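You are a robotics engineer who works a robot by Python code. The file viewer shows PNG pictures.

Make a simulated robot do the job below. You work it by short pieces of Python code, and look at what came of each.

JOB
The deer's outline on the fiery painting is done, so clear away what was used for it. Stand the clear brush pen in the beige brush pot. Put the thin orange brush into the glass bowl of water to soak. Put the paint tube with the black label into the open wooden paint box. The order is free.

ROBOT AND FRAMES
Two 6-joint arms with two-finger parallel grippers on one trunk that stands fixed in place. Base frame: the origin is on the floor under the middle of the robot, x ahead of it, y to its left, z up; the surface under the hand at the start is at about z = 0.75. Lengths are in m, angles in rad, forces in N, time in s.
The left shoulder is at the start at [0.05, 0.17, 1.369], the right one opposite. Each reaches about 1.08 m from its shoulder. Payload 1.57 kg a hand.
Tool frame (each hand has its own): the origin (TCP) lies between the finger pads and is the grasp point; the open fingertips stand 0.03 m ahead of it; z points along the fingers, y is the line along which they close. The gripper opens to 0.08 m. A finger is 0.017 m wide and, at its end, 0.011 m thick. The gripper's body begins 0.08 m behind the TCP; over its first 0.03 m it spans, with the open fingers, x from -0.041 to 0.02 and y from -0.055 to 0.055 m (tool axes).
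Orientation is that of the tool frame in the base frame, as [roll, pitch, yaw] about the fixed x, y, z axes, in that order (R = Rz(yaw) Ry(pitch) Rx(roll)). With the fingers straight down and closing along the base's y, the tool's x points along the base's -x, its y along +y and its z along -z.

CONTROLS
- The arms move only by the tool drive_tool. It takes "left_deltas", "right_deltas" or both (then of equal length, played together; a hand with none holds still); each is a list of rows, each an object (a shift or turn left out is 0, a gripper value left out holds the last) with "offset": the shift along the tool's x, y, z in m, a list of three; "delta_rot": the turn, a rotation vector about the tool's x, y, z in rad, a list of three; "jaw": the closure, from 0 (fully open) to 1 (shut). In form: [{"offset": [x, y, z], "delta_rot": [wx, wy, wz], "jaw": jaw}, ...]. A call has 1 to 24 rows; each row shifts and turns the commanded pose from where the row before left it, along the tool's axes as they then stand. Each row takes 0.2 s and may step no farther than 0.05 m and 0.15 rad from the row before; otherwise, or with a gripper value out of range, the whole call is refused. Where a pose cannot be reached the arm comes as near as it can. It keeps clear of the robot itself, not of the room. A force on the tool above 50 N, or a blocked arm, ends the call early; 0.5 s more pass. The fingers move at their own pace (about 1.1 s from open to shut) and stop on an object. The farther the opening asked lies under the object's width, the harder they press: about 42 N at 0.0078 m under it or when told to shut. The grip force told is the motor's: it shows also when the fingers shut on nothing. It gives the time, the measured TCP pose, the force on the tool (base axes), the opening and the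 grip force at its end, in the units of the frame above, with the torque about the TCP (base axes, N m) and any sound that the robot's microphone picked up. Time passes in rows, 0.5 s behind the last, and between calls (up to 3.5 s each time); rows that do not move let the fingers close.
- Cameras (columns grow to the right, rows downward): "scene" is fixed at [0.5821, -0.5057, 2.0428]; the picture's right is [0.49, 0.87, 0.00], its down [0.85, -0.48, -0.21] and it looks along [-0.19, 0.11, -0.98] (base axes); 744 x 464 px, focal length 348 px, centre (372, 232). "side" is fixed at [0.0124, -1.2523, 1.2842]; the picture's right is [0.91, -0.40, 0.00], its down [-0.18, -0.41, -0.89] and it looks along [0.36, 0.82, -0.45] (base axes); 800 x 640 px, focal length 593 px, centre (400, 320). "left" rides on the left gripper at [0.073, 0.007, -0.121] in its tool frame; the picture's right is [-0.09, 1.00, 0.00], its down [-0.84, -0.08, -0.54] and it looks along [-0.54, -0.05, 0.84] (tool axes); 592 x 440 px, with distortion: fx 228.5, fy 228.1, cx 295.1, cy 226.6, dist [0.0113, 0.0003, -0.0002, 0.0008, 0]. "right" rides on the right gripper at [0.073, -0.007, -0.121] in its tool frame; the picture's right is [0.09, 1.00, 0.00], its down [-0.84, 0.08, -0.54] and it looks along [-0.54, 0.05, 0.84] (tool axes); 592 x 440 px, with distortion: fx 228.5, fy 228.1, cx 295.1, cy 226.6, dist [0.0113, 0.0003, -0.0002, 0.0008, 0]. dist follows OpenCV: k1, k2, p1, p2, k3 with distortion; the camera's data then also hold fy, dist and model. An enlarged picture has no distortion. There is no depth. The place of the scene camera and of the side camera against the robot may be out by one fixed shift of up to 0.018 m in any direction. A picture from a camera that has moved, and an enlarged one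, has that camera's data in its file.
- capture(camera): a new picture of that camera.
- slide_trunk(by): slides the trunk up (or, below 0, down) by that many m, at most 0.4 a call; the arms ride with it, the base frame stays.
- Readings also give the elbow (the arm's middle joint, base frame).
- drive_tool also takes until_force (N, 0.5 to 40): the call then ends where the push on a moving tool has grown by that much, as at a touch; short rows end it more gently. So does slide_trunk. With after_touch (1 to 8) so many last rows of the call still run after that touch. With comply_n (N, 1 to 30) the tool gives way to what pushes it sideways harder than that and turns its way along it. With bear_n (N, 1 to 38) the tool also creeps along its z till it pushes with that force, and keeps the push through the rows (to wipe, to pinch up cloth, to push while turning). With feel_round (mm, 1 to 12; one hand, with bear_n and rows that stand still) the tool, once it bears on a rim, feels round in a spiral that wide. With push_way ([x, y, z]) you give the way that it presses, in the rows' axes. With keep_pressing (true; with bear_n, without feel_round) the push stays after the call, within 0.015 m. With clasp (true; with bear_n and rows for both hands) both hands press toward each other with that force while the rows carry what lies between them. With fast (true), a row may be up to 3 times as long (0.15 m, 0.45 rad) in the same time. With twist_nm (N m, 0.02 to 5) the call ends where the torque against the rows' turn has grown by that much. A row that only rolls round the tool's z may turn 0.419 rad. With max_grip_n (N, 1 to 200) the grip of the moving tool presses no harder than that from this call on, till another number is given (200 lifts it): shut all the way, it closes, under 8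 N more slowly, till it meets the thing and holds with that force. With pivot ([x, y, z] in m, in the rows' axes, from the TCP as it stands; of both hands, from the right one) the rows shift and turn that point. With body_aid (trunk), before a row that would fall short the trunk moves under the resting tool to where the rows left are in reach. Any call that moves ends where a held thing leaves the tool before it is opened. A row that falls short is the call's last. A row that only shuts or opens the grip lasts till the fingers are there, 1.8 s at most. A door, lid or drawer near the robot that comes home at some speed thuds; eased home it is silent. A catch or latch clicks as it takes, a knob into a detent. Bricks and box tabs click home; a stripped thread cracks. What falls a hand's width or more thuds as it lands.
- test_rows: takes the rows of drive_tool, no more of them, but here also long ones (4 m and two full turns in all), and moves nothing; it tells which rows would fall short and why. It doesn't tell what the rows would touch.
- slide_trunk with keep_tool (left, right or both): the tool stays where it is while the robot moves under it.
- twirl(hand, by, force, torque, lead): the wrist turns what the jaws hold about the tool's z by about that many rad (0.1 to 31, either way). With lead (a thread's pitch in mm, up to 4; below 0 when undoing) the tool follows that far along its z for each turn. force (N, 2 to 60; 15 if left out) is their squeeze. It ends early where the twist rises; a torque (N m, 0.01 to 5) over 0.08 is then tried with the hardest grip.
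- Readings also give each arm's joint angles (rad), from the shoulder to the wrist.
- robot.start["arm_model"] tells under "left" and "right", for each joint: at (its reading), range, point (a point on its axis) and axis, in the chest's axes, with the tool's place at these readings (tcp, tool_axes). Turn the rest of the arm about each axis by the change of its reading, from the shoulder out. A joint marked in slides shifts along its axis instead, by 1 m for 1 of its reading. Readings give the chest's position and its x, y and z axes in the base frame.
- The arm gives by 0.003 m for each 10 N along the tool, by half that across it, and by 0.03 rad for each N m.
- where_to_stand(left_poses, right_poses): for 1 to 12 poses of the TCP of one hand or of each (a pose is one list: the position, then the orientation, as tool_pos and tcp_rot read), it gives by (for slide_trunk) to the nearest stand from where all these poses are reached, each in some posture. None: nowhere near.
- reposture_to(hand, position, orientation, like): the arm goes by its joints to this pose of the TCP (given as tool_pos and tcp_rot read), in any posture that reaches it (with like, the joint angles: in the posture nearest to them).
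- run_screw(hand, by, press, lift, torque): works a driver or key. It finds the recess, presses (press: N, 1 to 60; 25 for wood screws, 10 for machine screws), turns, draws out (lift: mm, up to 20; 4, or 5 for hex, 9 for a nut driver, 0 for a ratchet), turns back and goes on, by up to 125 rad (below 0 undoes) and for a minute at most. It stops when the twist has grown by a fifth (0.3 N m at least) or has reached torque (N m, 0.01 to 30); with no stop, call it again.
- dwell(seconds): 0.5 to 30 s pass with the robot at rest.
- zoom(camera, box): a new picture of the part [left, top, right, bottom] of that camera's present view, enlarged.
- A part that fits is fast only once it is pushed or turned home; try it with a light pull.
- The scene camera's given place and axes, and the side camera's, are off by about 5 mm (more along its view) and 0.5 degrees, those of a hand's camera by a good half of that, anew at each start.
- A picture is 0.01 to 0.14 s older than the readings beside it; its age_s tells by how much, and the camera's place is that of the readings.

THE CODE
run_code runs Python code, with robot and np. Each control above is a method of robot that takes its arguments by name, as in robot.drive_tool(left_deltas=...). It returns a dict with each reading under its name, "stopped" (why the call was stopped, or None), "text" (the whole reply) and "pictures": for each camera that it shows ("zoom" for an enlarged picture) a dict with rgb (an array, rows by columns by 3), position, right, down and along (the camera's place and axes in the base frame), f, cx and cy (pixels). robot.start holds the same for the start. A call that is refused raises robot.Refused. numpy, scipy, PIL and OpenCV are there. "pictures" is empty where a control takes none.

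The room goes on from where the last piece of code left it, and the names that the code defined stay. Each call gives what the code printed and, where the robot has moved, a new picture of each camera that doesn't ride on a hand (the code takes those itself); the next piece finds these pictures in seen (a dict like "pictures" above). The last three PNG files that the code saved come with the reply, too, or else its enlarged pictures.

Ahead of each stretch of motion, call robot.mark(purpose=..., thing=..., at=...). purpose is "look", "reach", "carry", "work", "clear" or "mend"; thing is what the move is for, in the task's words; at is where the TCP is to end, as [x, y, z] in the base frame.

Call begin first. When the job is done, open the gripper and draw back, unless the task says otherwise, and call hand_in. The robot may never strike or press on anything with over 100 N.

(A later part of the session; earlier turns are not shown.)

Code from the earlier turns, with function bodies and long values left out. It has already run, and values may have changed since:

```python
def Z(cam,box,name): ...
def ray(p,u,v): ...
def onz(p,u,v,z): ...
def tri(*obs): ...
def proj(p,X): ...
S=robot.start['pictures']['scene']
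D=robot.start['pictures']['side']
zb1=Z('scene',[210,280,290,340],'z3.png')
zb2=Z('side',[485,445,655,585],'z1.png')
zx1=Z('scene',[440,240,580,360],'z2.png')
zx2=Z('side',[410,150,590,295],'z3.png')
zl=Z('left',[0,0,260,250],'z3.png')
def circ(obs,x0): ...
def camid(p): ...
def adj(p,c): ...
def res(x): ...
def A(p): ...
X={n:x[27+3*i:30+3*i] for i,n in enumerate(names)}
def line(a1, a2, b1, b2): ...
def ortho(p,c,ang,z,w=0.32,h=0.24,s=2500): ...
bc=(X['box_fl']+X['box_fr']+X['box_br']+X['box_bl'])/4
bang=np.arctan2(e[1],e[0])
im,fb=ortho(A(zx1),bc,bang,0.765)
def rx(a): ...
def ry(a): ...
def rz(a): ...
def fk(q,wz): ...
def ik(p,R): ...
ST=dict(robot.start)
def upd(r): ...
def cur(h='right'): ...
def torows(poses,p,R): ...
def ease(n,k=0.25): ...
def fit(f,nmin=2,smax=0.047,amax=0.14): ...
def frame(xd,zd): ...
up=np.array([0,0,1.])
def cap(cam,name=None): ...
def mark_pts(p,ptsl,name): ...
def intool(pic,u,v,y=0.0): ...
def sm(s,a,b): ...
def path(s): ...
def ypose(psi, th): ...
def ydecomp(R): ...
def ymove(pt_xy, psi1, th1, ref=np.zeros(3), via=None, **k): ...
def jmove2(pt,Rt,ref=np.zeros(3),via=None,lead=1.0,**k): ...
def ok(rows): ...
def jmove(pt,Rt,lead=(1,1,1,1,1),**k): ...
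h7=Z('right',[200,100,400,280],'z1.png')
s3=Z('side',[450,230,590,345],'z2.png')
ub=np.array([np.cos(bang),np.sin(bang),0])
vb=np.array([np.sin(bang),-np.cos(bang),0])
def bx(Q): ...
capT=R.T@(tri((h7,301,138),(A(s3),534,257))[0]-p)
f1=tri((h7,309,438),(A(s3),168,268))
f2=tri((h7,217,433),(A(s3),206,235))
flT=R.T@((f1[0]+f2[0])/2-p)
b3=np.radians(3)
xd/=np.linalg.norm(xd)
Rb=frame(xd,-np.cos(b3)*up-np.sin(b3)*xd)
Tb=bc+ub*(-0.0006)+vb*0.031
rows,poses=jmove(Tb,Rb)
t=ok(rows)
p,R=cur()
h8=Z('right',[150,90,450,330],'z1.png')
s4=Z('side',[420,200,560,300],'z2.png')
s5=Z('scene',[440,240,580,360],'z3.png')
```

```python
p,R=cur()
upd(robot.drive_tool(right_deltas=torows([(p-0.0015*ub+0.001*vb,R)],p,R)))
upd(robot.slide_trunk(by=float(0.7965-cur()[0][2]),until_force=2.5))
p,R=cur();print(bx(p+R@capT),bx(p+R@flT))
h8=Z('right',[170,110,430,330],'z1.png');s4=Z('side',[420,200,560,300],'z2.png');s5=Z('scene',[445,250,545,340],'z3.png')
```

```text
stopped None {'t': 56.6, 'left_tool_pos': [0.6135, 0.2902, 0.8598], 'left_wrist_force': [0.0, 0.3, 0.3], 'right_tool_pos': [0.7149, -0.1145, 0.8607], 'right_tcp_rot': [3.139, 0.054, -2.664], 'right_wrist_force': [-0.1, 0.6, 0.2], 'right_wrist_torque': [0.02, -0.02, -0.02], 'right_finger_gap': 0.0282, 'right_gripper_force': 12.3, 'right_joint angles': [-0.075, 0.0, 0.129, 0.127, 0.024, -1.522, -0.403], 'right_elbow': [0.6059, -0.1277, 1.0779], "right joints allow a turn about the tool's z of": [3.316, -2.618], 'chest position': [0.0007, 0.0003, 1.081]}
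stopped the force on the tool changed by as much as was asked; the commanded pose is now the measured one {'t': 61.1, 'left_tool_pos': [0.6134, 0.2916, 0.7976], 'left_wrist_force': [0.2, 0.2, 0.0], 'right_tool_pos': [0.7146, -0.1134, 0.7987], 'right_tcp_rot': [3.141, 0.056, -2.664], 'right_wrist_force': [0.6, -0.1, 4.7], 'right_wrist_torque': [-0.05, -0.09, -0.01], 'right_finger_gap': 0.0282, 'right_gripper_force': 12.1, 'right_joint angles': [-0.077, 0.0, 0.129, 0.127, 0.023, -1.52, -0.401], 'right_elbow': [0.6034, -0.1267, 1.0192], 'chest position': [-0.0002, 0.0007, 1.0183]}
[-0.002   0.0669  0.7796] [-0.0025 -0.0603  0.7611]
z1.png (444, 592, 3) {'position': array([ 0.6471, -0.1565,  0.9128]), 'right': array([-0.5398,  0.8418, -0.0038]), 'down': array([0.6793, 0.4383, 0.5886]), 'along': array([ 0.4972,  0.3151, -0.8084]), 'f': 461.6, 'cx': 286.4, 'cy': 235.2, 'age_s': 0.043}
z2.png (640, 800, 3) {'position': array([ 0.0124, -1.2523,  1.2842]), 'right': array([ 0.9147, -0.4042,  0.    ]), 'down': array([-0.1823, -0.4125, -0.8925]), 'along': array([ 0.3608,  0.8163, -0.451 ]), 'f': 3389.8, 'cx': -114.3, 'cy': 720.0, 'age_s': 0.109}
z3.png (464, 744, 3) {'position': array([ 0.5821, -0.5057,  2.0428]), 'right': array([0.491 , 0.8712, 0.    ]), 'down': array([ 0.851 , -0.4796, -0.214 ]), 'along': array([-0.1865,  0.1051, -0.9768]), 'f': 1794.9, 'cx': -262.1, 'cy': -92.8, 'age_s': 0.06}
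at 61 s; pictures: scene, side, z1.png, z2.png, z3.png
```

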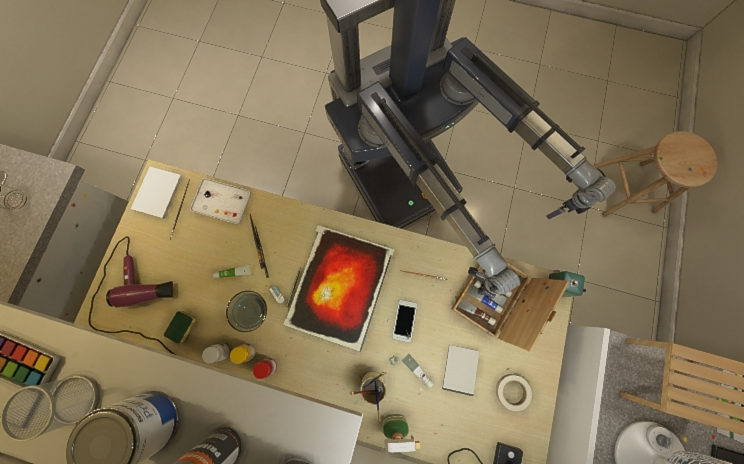

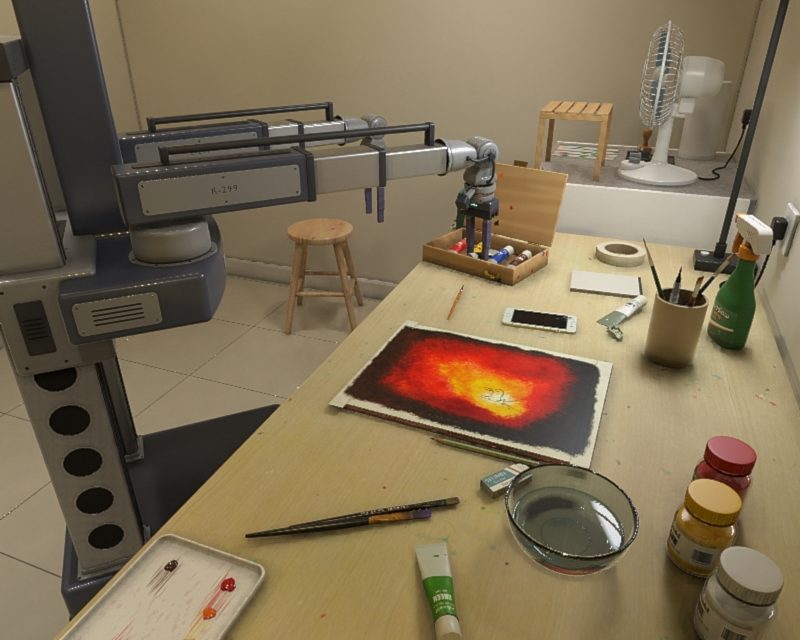

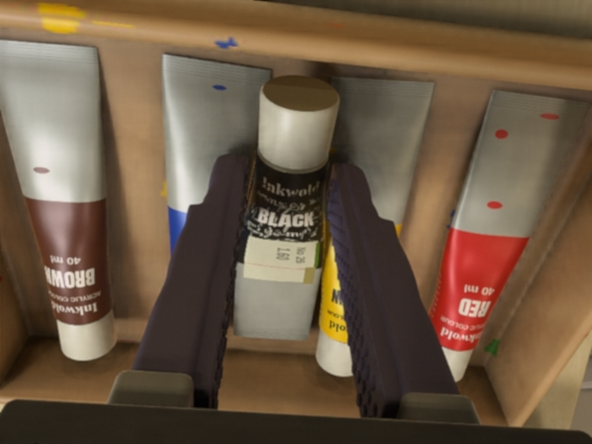

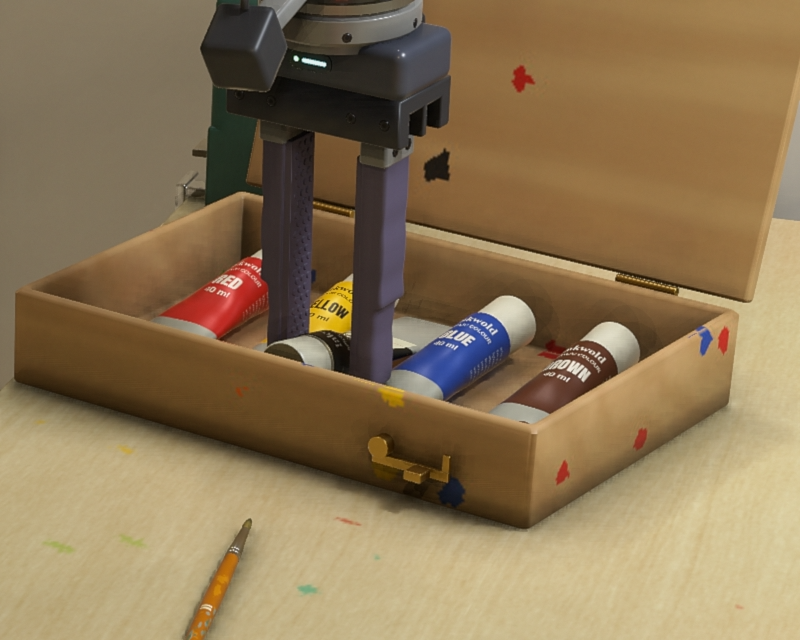

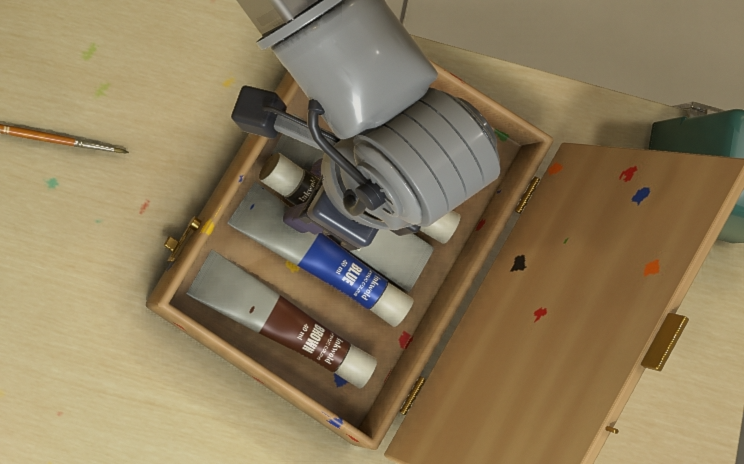

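```python
robot.mark(purpose='clear',thing='paint tube with the black label',at=[0.7146,-0.1134,0.85])
upd(robot.drive_tool(right_deltas=[{'jaw':0.56}]))
upd(robot.slide_trunk(by=0.052))
h8=Z('right',[150,90,450,330],'z1.png');s4=Z('side',[420,200,560,300],'z2.png')
bd=X['brush_end']-X['brush_tip'];bd[2]=0;BRL=np.linalg.norm(bd);bd/=BRL
Gb=X['brush_tip']+0.092*bd;Rbr=frame(bd,-up);Tbr=np.array([Gb[0],Gb[1],0.7803]);print(BRL,Tbr,ik(Tbr,Rbr))
rows,poses=jmove(Tbr,Rbr);print(len(rows),ok(rows))
```

```text
stopped None {'t': 62.3, 'left_tool_pos': [0.6135, 0.2916, 0.7975], 'left_wrist_force': [0.1, 0.0, 0.2], 'right_tool_pos': [0.7146, -0.1131, 0.7986], 'right_tcp_rot': [-3.137, 0.055, -2.664], 'right_wrist_force': [-0.5, -0.1, 2.6], 'right_mean force': [-0.36, -0.08, 2.64], 'right_wrist_torque': [-0.06, -0.01, 0.0], 'right_finger_gap': 0.0353, 'right_gripper_force': 0.0, 'right_joint angles': [-0.079, 0.0, 0.129, 0.126, 0.019, -1.517, -0.4], 'right_elbow': [0.6013, -0.1274, 1.0196], "right joints allow a turn about the tool's z of": [3.316, -2.618], 'chest position': [-0.0001, 0.0007, 1.0182]}
stopped None {'t': 63.5, 'left_tool_pos': [0.6129, 0.2907, 0.8482], 'left_wrist_force': [0.6, 0.2, 0.3], 'right_tool_pos': [0.7153, -0.1131, 0.8503], 'right_tcp_rot': [-3.139, 0.055, -2.663], 'right_wrist_force': [0.1, -0.1, 0.7], 'right_wrist_torque': [0.01, -0.01, -0.03], 'right_finger_gap': 0.0353, 'right_gripper_force': 0.0, 'right_joint angles': [-0.079, 0.0, 0.129, 0.126, 0.021, -1.518, -0.4], 'right_elbow': [0.6049, -0.1266, 1.0707], 'chest position': [0.0003, -0.0004, 1.0706]}
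z1.png (444, 592, 3) {'position': array([ 0.6482, -0.1567,  0.9657]), 'right': array([-0.5382,  0.8428, -0.0077]), 'down': array([0.6796, 0.4395, 0.5874]), 'along': array([ 0.4985,  0.311 , -0.8093]), 'f': 423.6, 'cx': 287.4, 'cy': 252.4, 'age_s': 0.017}
z2.png (640, 800, 3) {'position': array([ 0.0124, -1.2523,  1.2842]), 'right': array([ 0.9147, -0.4042,  0.    ]), 'down': array([-0.1823, -0.4125, -0.8925]), 'along': array([ 0.3608,  0.8163, -0.451 ]), 'f': 3389.8, 'cx': -114.3, 'cy': 720.0, 'age_s': 0.083}
0.182308422230521 [ 0.5695 -0.2756  0.7803] (array([ 0.2006,  0.5301,  0.    , -1.5708, -1.0808]), np.float64(1.0003))
6 every row is in reach
at 64 s; pictures: scene, side, z1.png, z2.png
```

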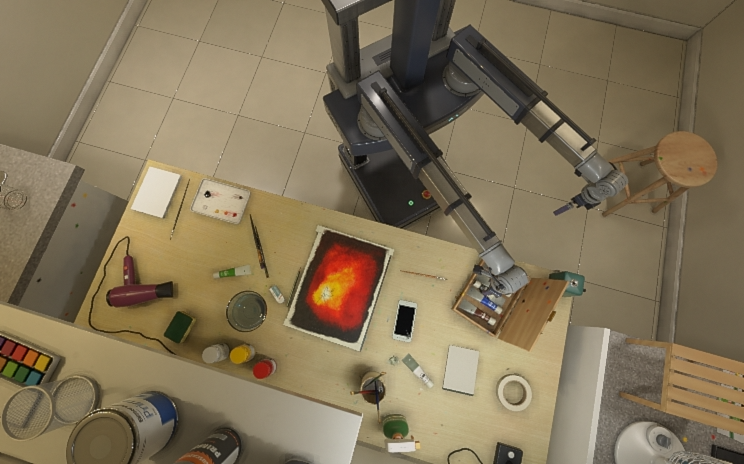

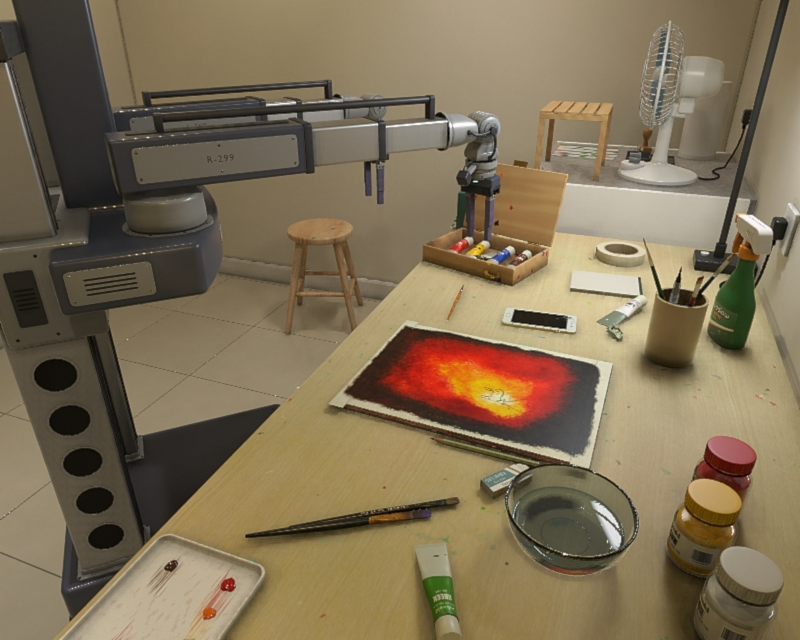

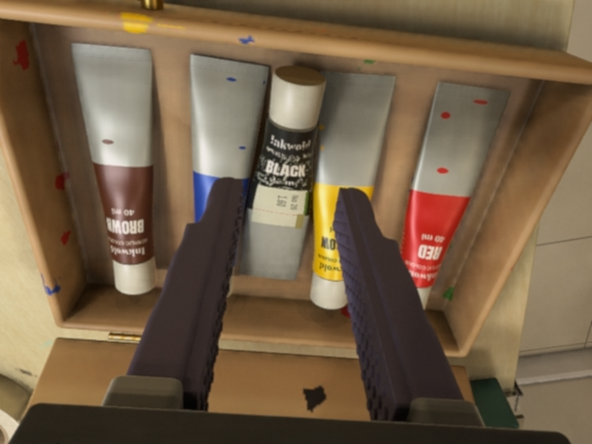

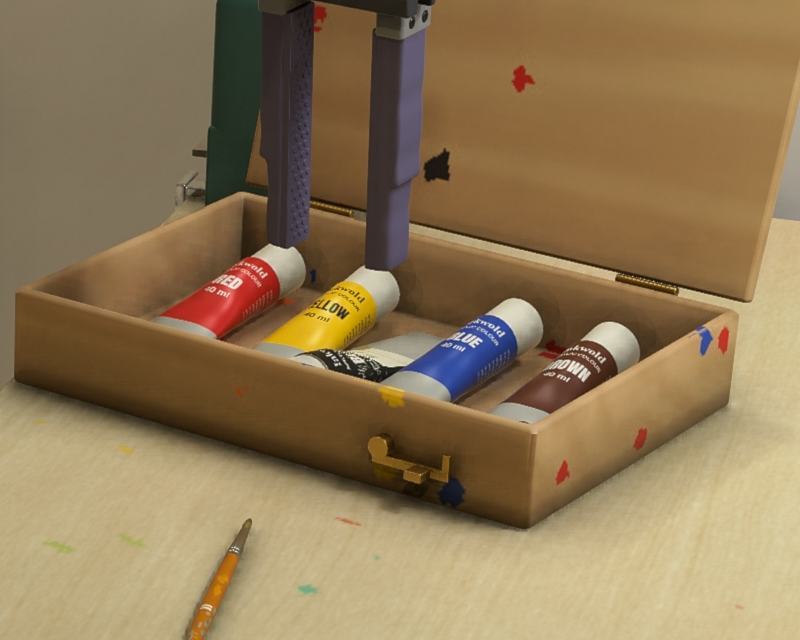

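```python
rows,poses=jmove(Tbr,Rbr,nmin=8)
for r in rows[3:]: r['jaw']=0.65
assert ok(rows)=='every row is in reach'
robot.mark(purpose='reach',thing='thin orange brush',at=Tbr.tolist())
upd(robot.drive_tool(right_deltas=rows))
h9=Z('right',[150,20,450,300],'z1.png')
print([proj(h9,Q) for Q in(X['brush_end'],X['brush_tip'],Gb)])
```

```text
stopped None {'t': 66.3, 'left_tool_pos': [0.6128, 0.2904, 0.8485], 'left_wrist_force': [-0.4, -0.6, 0.2], 'right_tool_pos': [0.5691, -0.2768, 0.8494], 'right_tcp_rot': [3.14, 0.002, -2.264], 'right_wrist_force': [0.6, -0.2, 0.1], 'right_wrist_torque': [-0.03, 0.02, -0.01], 'right_finger_gap': 0.0298, 'right_gripper_force': 0.1, 'right_joint angles': [0.202, 0.0, 0.066, 0.063, 0.002, -1.571, -1.08], 'right_elbow': [0.4729, -0.2563, 1.0712], "right joints allow a turn about the tool's z of": [4.014, -1.92], 'chest position': [0.0, -0.0007, 1.0707]}
z1.png (444, 592, 3) {'position': array([ 0.527 , -0.3361,  0.9695]), 'right': array([-0.8249,  0.5652,  0.0024]), 'down': array([0.4754, 0.6915, 0.5438]), 'along': array([ 0.3058,  0.4498, -0.8392]), 'f': 364.5, 'cx': 288.7, 'cy': 326.7, 'age_s': 0.018}
[array([302.6805,  50.65  ]), array([275.7104, 355.758 ]), array([286.3862, 235.6225])]
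at 66 s; pictures: scene, side, z1.png
```

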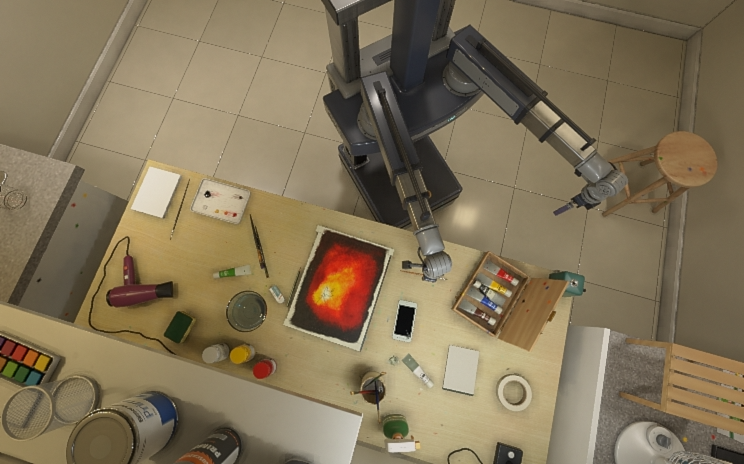

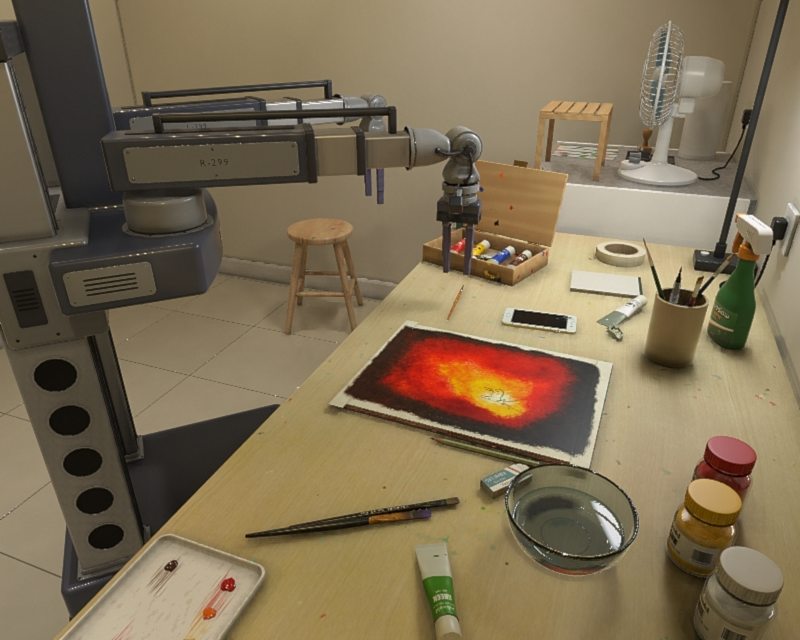

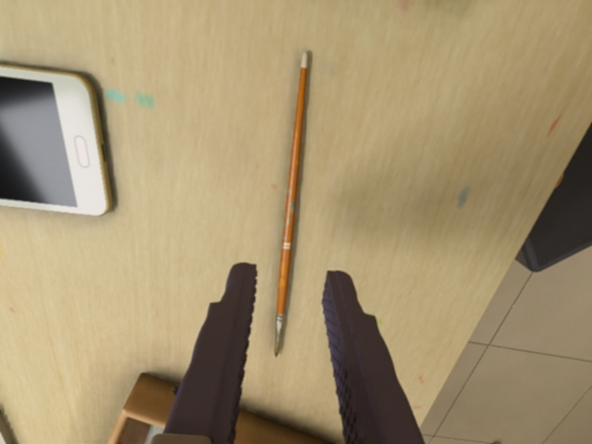

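```python
upd(robot.slide_trunk(by=float(0.7800-cur()[0][2]),until_force=2.5))
h10=Z('right',[200,100,400,280],'z1.png');s6=Z('side',[420,260,500,330],'z2.png')
```

```text
stopped None {'t': 71.2, 'left_tool_pos': [0.6143, 0.291, 0.7807], 'left_wrist_force': [0.1, -0.4, 0.9], 'right_tool_pos': [0.5682, -0.2747, 0.7804], 'right_tcp_rot': [3.138, 0.001, -2.264], 'right_wrist_force': [-0.5, -0.5, -0.4], 'right_wrist_torque': [-0.03, 0.0, 0.02], 'right_finger_gap': 0.0298, 'right_gripper_force': 0.1, 'right_joint angles': [0.201, 0.0, 0.066, 0.065, 0.002, -1.574, -1.079], 'right_elbow': [0.4664, -0.2551, 1.0051], 'chest position': [0.0012, -0.0, 1.0]}
z1.png (444, 592, 3) {'position': array([ 0.528 , -0.3378,  0.901 ]), 'right': array([-0.8252,  0.5648,  0.0032]), 'down': array([0.4763, 0.6929, 0.5413]), 'along': array([ 0.3035,  0.4483, -0.8408]), 'f': 564.2, 'cx': 284.2, 'cy': 311.9, 'age_s': 0.024}
z2.png (640, 800, 3) {'position': array([ 0.0124, -1.2523,  1.2842]), 'right': array([ 0.9147, -0.4042,  0.    ]), 'down': array([-0.1823, -0.4125, -0.8925]), 'along': array([ 0.3608,  0.8163, -0.451 ]), 'f': 5423.7, 'cx': -148.6, 'cy': 548.6, 'age_s': 0.089}
at 71 s; pictures: scene, side, z1.png, z2.png
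```

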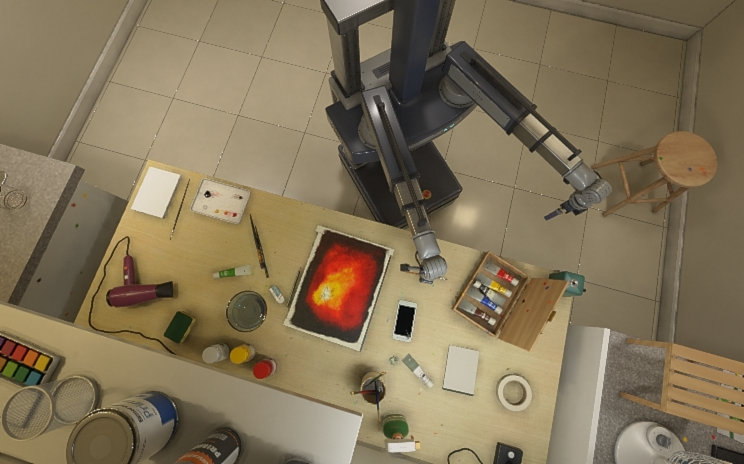

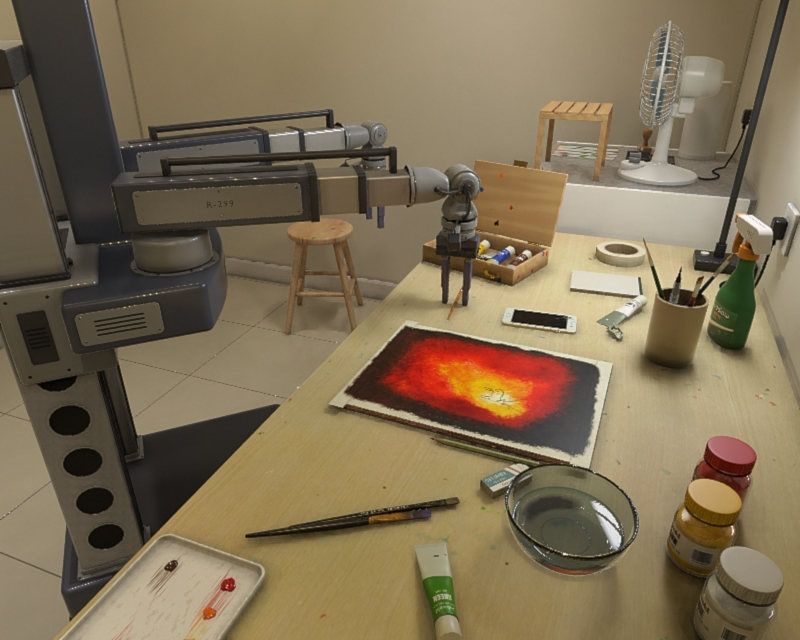

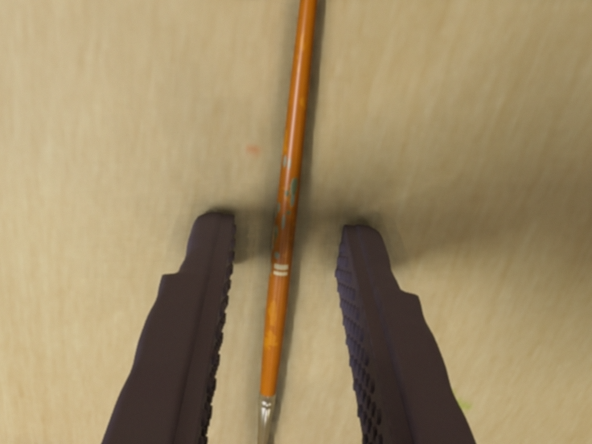

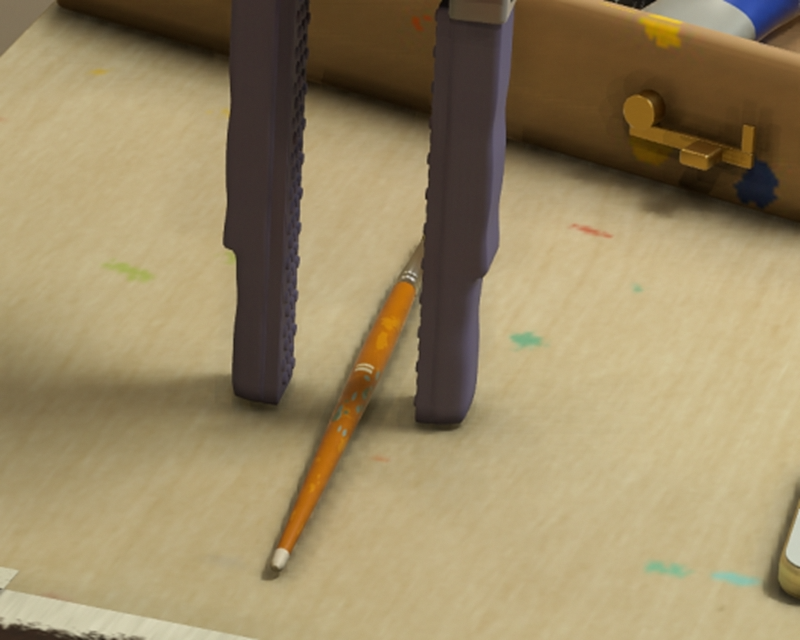

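```python
upd(robot.drive_tool(right_deltas=[{'jaw':1.0}],max_grip_n=16))
pB,RB=cur()
if 0.002<ST['right_finger_gap']<0.01:
    robot.mark(purpose='carry',thing='thin orange brush',at=[0.347,-0.877,0.826])
    upd(robot.slide_trunk(by=0.092))
h11=Z('right',[150,0,450,330],'z1.png');s7=Z('side',[415,215,515,305],'z2.png')
```

```text
stopped None {'t': 73.5, 'left_tool_pos': [0.6143, 0.291, 0.7807], 'left_wrist_force': [-1.1, 0.1, 0.7], 'right_tool_pos': [0.5686, -0.276, 0.7795], 'right_tcp_rot': [3.135, -0.003, -2.263], 'right_wrist_force': [0.8, -0.1, 0.0], 'right_mean force': [-0.02, 0.11, 0.03], 'right_wrist_torque': [0.05, 0.02, 0.02], 'right_finger_gap': 0.0059, 'right_gripper_force': 18.7, 'right_joint angles': [0.202, 0.0, 0.066, 0.065, 0.0, -1.578, -1.08], 'right_elbow': [0.4695, -0.2559, 1.0031], "right joints allow a turn about the tool's z of": [4.014, -1.92], 'chest position': [0.0012, -0.0, 1.0]}
stopped None {'t': 75.2, 'left_tool_pos': [0.616, 0.2907, 0.872], 'left_wrist_force': [-0.7, -1.0, -0.5], 'right_tool_pos': [0.5683, -0.2757, 0.8725], 'right_tcp_rot': [3.135, -0.003, -2.263], 'right_wrist_force': [-0.6, 0.1, -0.5], 'right_wrist_torque': [0.01, 0.02, 0.0], 'right_finger_gap': 0.0059, 'right_gripper_force': 18.3, 'right_joint angles': [0.201, 0.0, 0.066, 0.065, 0.0, -1.578, -1.079], 'right_elbow': [0.473, -0.2567, 1.0926], 'chest position': [-0.0001, -0.0005, 1.0925]}
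z1.png (444, 592, 3) {'position': array([ 0.5296, -0.3365,  0.9918]), 'right': array([-0.8253,  0.5647,  0.0064]), 'down': array([0.4783, 0.6928, 0.5397]), 'along': array([ 0.3004,  0.4484, -0.8419]), 'f': 309.7, 'cx': 289.7, 'cy': 303.9, 'age_s': 0.04}
z2.png (640, 800, 3) {'position': array([ 0.0124, -1.2523,  1.2842]), 'right': array([ 0.9147, -0.4042,  0.    ]), 'down': array([-0.1823, -0.4125, -0.8925]), 'along': array([ 0.3608,  0.8163, -0.451 ]), 'f': 4218.4, 'cx': -62.2, 'cy': 746.7, 'age_s': 0.072}
at 75 s; pictures: scene, side, z1.png, z2.png
```

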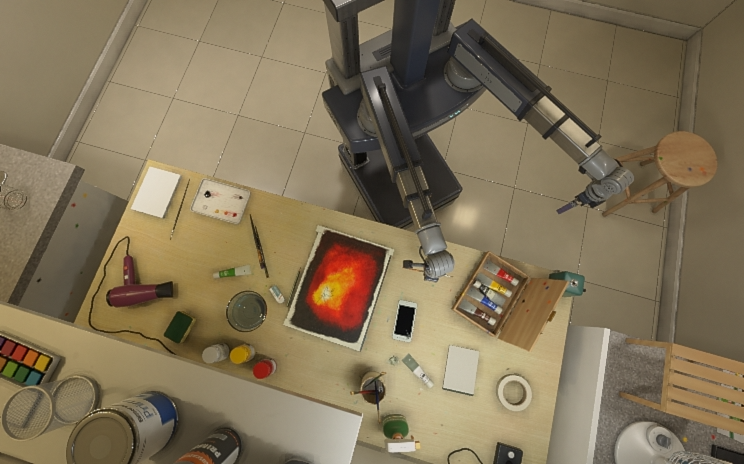

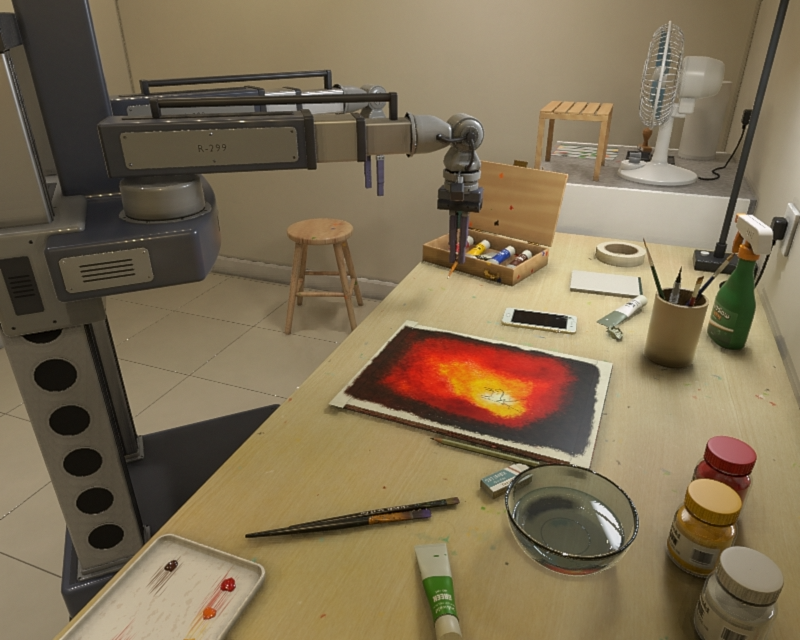

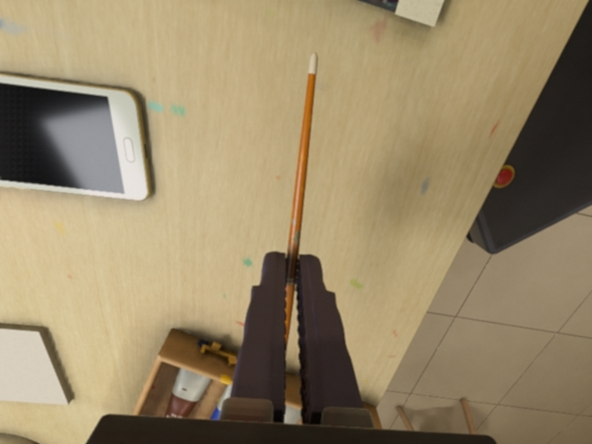

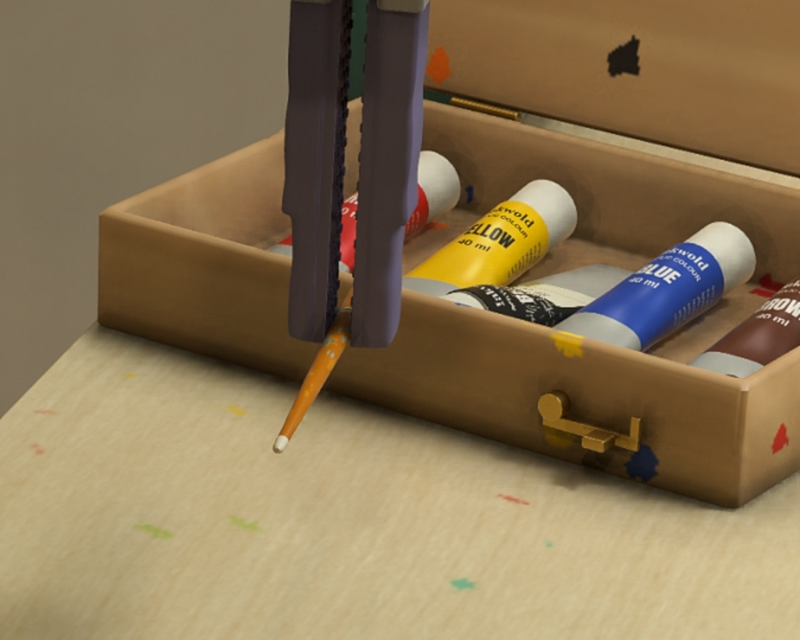

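```python
p,R=cur()
eT=R.T@(tri((h11,313,54),(A(s7),277,451))[0]-p);print(eT, intool(h11,313,54,0.003))
eT=RB.T@(np.array([0.512,-0.3452,0.7528])-pB);tT=RB.T@(np.array([0.6281,-0.2047,0.7537])-pB);print(eT,tT)
eT[1]=0.001;tT[1]=-0.001
bw=circ([(A(zb1),[(187,255),(507,228),(358,82),(338,405),(240,128),(455,360)]),(A(zb2),[(104,255),(716,355),(340,83),(470,526),(600,168),(230,450)])],[.4,-.95,.81,.07])[0]
bf=circ([(A(zb1),[(323,243),(438,238),(383,182),(378,299)]),(A(zb2),[(268,400),(492,430),(355,333),(450,365)])],[.4,-.95,.76,.03])[0];print(bw,bf)
jars=[tri((A(S),*a),(A(D),*b))[0] for a,b in(((262,370),(731,451)),((238,355),(713,496)),((210,355),(750,571)))];print(jars)
th=np.radians(23.5);hh=np.array([np.cos(np.radians(5)),np.sin(np.radians(5)),0])
Rw=ypose(np.radians(185),th);tipW=np.array([bw[0],bw[1],0.7625])+0.037*hh;Tw=tipW-Rw@tT;print(Tw,ik(Tw,Rw),Tw+Rw@eT)
rows,poses=jmove(Tw,Rw,lead=(1.2,0.7,0.6,0.6,1));print(len(rows),ok(rows))
for P_,R_ in poses: print(P_,P_+R_@tT,round(float(min(np.linalg.norm((P_+R_@tT-j)[:2]) for j in jars)),3))
```

```text
[ 0.0885 -0.0008  0.0296] [0.0978 0.003  0.1132]
[ 0.0893 -0.0008  0.027 ] [-0.0929 -0.0005  0.0255]
[ 0.3829 -0.8777  0.8025  0.071 ] [ 0.383  -0.8773  0.7593  0.0264]
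[array([ 0.5817, -0.9044,  0.8335]), array([ 0.5011, -0.9509,  0.8363]), array([ 0.4563, -1.0311,  0.834 ])]
[ 0.3449 -0.8801  0.823 ] (array([ 1.0724,  0.7997, -0.3793, -1.7308, -1.1904]), np.float64(1.024715858562602)) [ 0.2525 -0.8871  0.8339]
18 every row is in reach
[ 0.569  -0.2868  0.8725] [ 0.63   -0.2169  0.8463] 0.689
[ 0.5698 -0.3073  0.8725] [ 0.6328 -0.2395  0.8455] 0.667
[ 0.5698 -0.3376  0.8726] [ 0.6355 -0.2728  0.8444] 0.634
[ 0.5679 -0.3775  0.8727] [ 0.6367 -0.3169  0.8429] 0.59
[ 0.5632 -0.4207  0.873 ] [ 0.635  -0.3648  0.8413] 0.542
[ 0.5559 -0.4639  0.8734] [ 0.6302 -0.4127  0.8396] 0.494
[ 0.546  -0.507   0.8739] [ 0.6224 -0.4605  0.838 ] 0.446
[ 0.5336 -0.5497  0.8746] [ 0.6117 -0.508   0.8365] 0.398
[ 0.5188 -0.592   0.8755] [ 0.598 -0.555  0.835] 0.35
[ 0.5017 -0.6338  0.8766] [ 0.5816 -0.6014  0.8336] 0.303
[ 0.4823 -0.6748  0.878 ] [ 0.5626 -0.6471  0.8325] 0.258
[ 0.4608 -0.7151  0.8796] [ 0.5409 -0.6918  0.8315] 0.216
[ 0.4372 -0.7545  0.8816] [ 0.5169 -0.7356  0.8307] 0.181
[ 0.4119 -0.7929  0.8839] [ 0.4906 -0.7782  0.8302] 0.156
[ 0.3868 -0.8276  0.8863] [ 0.4642 -0.8166  0.83  ] 0.139
[ 0.3668 -0.8534  0.8883] [ 0.4431 -0.8451  0.83  ] 0.121
[ 0.3527 -0.8708  0.8899] [ 0.4281 -0.8643  0.8302] 0.113
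[ 0.3449 -0.8801  0.8907] [ 0.4198 -0.8745  0.8303] 0.112
at 75 s; pictures: scene, side
```

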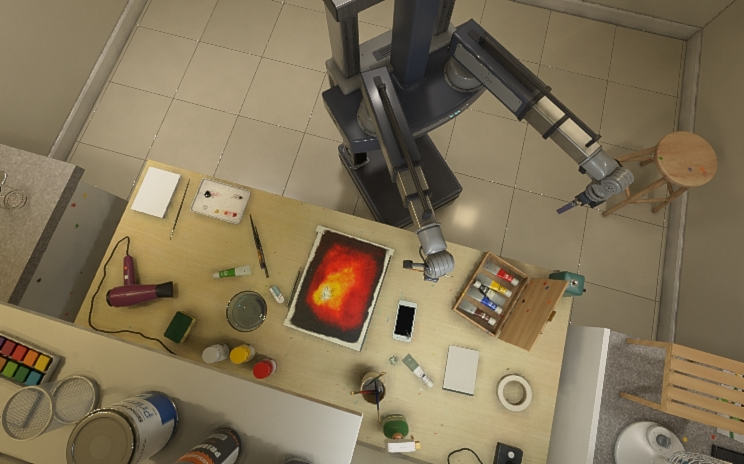

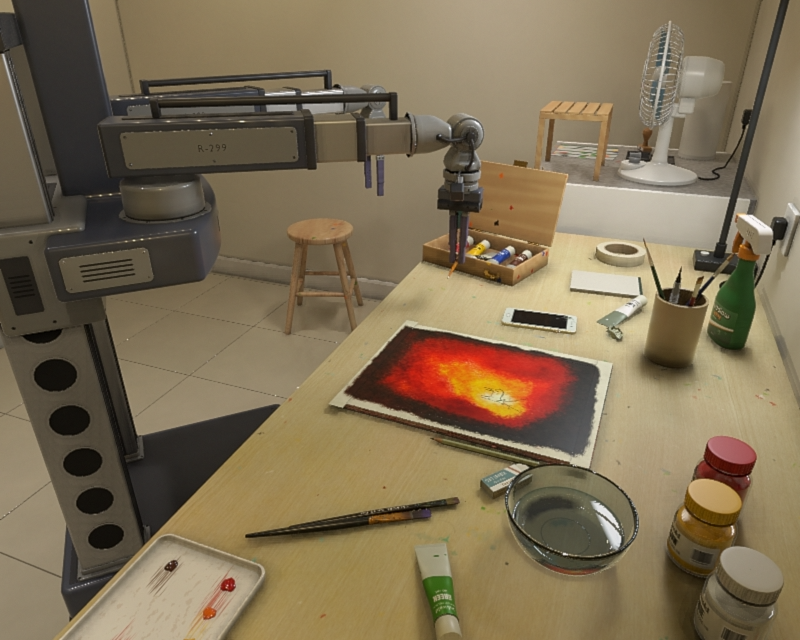

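```python
upd(robot.drive_tool(right_deltas=rows))
p,R=cur();print(p+R@tT,p+R@eT)
h12=Z('right',[130,20,470,330],'z1.png');s8=Z('side',[400,400,660,590],'z2.png');s9=Z('scene',[195,260,295,345],'z3.png')
print(proj(A(s8),p+R@tT),proj(A(s8),p+R@eT),proj(A(s9),p+R@tT),proj(A(s9),p+R@eT))
```

```text
stopped None {'t': 79.1, 'left_tool_pos': [0.6138, 0.2888, 0.8727], 'left_wrist_force': [0.6, -0.2, -0.1], 'right_tool_pos': [0.3456, -0.882, 0.889], 'right_tcp_rot': [-3.14, -0.401, -3.052], 'right_wrist_force': [0.7, -0.5, -0.5], 'right_wrist_torque': [0.03, -0.01, -0.01], 'right_finger_gap': 0.0059, 'right_gripper_force': 18.2, 'right_joint angles': [1.075, 0.0, 0.201, 0.199, -0.374, -1.723, -1.192], 'right_elbow': [0.3812, -0.7848, 1.0915], "right joints allow a turn about the tool's z of": [0.0, 0.0], 'chest position': [-0.0, -0.001, 1.092]}
[ 0.421  -0.8763  0.8292] [ 0.2531 -0.8893  0.899 ]
z1.png (444, 592, 3) {'position': array([ 0.3258, -0.8903,  1.0288]), 'right': array([-0.1726,  0.9844,  0.034 ]), 'down': array([0.9715, 0.1645, 0.1711]), 'along': array([ 0.1629,  0.0625, -0.9847]), 'f': 329.1, 'cx': 289.4, 'cy': 295.0, 'age_s': 0.023}
z2.png (640, 800, 3) {'position': array([ 0.0124, -1.2523,  1.2842]), 'right': array([ 0.9147, -0.4042,  0.    ]), 'down': array([-0.1823, -0.4125, -0.8925]), 'along': array([ 0.3608,  0.8163, -0.451 ]), 'f': 1825.3, 'cx': 0.0, 'cy': -218.5, 'age_s': 0.055}
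z3.png (464, 744, 3) {'position': array([ 0.5821, -0.5057,  2.0428]), 'right': array([0.491 , 0.8712, 0.    ]), 'down': array([ 0.851 , -0.4796, -0.214 ]), 'along': array([-0.1865,  0.1051, -0.9768]), 'f': 1900.5, 'cx': 1065.3, 'cy': -152.8, 'age_s': 0.074}
[616.7742 265.1577] [235.8738 269.0877] [394.3784 335.8016] [214.6127  95.507 ]
at 79 s; pictures: scene, side, z1.png, z2.png, z3.png
```

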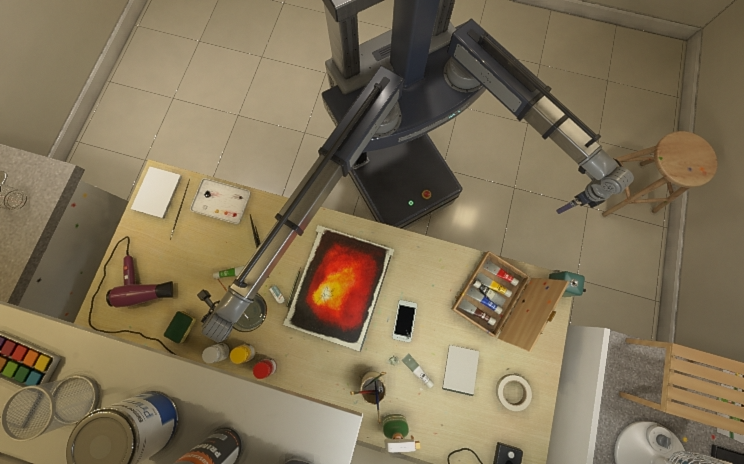

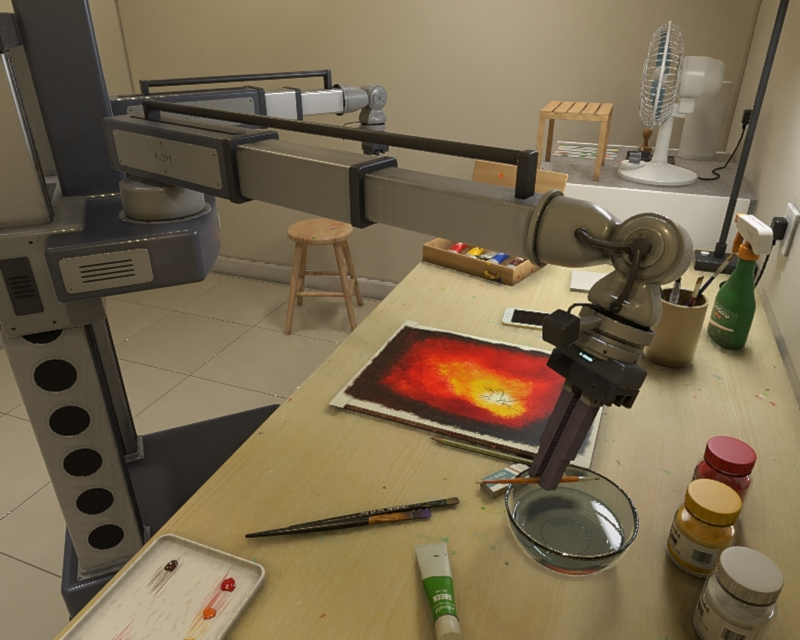

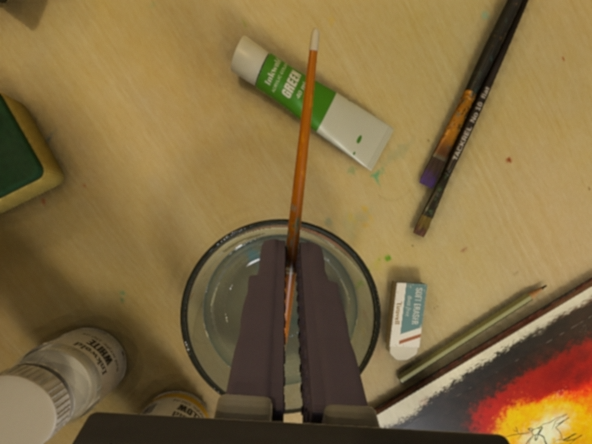

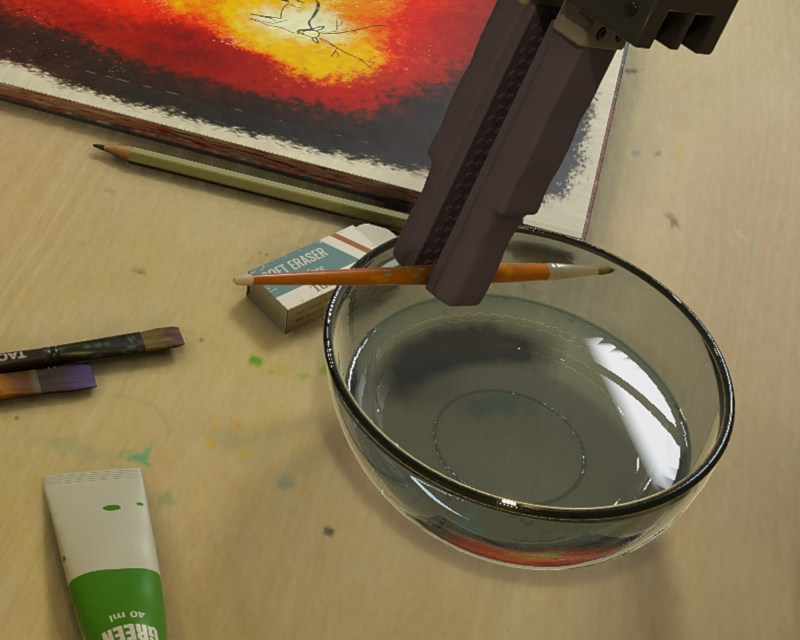

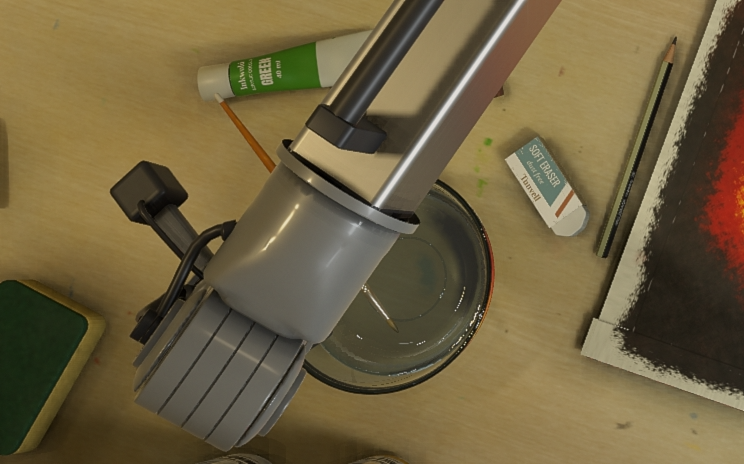

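```python
tp_=tri((A(s8),614,270),(A(s9),398,332));en_=tri((A(s8),233,281),(A(s9),216,95));print(tp_,en_,tri((A(s8),233,281),(h12,315,29)))
a_,b_=tp_[0],en_[0]
for t in np.linspace(0,1,400):
    Q=a_+t*(b_-a_)
    if t>.4 and np.linalg.norm(Q[:2]-bw[:2])>0.0695: print('over rim',Q,t*0.182,'gap',Q[2]-0.0033-0.8045);break
print('tip r',np.linalg.norm(a_[:2]-bw[:2]),'gap',a_[2]-0.762)
```

```text
(array([ 0.4202, -0.875 ,  0.8263]), [0.001, 0.001]) (array([ 0.2521, -0.8899,  0.8952]), [0.0001, 0.0001]) (array([ 0.2512, -0.8901,  0.8963]), [0.0007, 0.0007])
over rim [ 0.3136 -0.8844  0.87  ] 0.1154035087719298 gap 0.06220792343227022
tip r 0.037432707901548325 gap 0.06434996868002607
at 79 s; pictures: none, as the robot has not moved
```

```python
upd(robot.slide_trunk(by=-0.062,until_force=2))
h12=Z('right',[170,100,430,330],'z1.png');s8=Z('side',[440,430,660,590],'z2.png')
```

```text
stopped None {'t': 83.4, 'left_tool_pos': [0.6122, 0.2903, 0.8111], 'left_wrist_force': [0.6, -0.2, -0.1], 'right_tool_pos': [0.3456, -0.8817, 0.8281], 'right_tcp_rot': [-3.138, -0.404, -3.054], 'right_wrist_force': [0.4, -0.9, -0.1], 'right_wrist_torque': [0.01, 0.05, 0.0], 'right_finger_gap': 0.0059, 'right_gripper_force': 18.2, 'right_joint angles': [1.073, 0.0, 0.201, 0.199, -0.375, -1.724, -1.192], 'right_elbow': [0.3841, -0.7834, 1.0306], 'chest position': [0.0001, -0.0008, 1.0303]}
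z1.png (444, 592, 3) {'position': array([ 0.3252, -0.8889,  0.9662]), 'right': array([-0.1752,  0.9839,  0.0341]), 'down': array([0.9711, 0.1671, 0.1708]), 'along': array([ 0.1624,  0.063 , -0.9847]), 'f': 441.7, 'cx': 286.9, 'cy': 244.2, 'age_s': 0.037}
z2.png (640, 800, 3) {'position': array([ 0.0124, -1.2523,  1.2842]), 'right': array([ 0.9147, -0.4042,  0.    ]), 'down': array([-0.1823, -0.4125, -0.8925]), 'along': array([ 0.3608,  0.8163, -0.451 ]), 'f': 2157.1, 'cx': -145.5, 'cy': -370.9, 'age_s': 0.103}
at 83 s; pictures: scene, side, z1.png, z2.png
```

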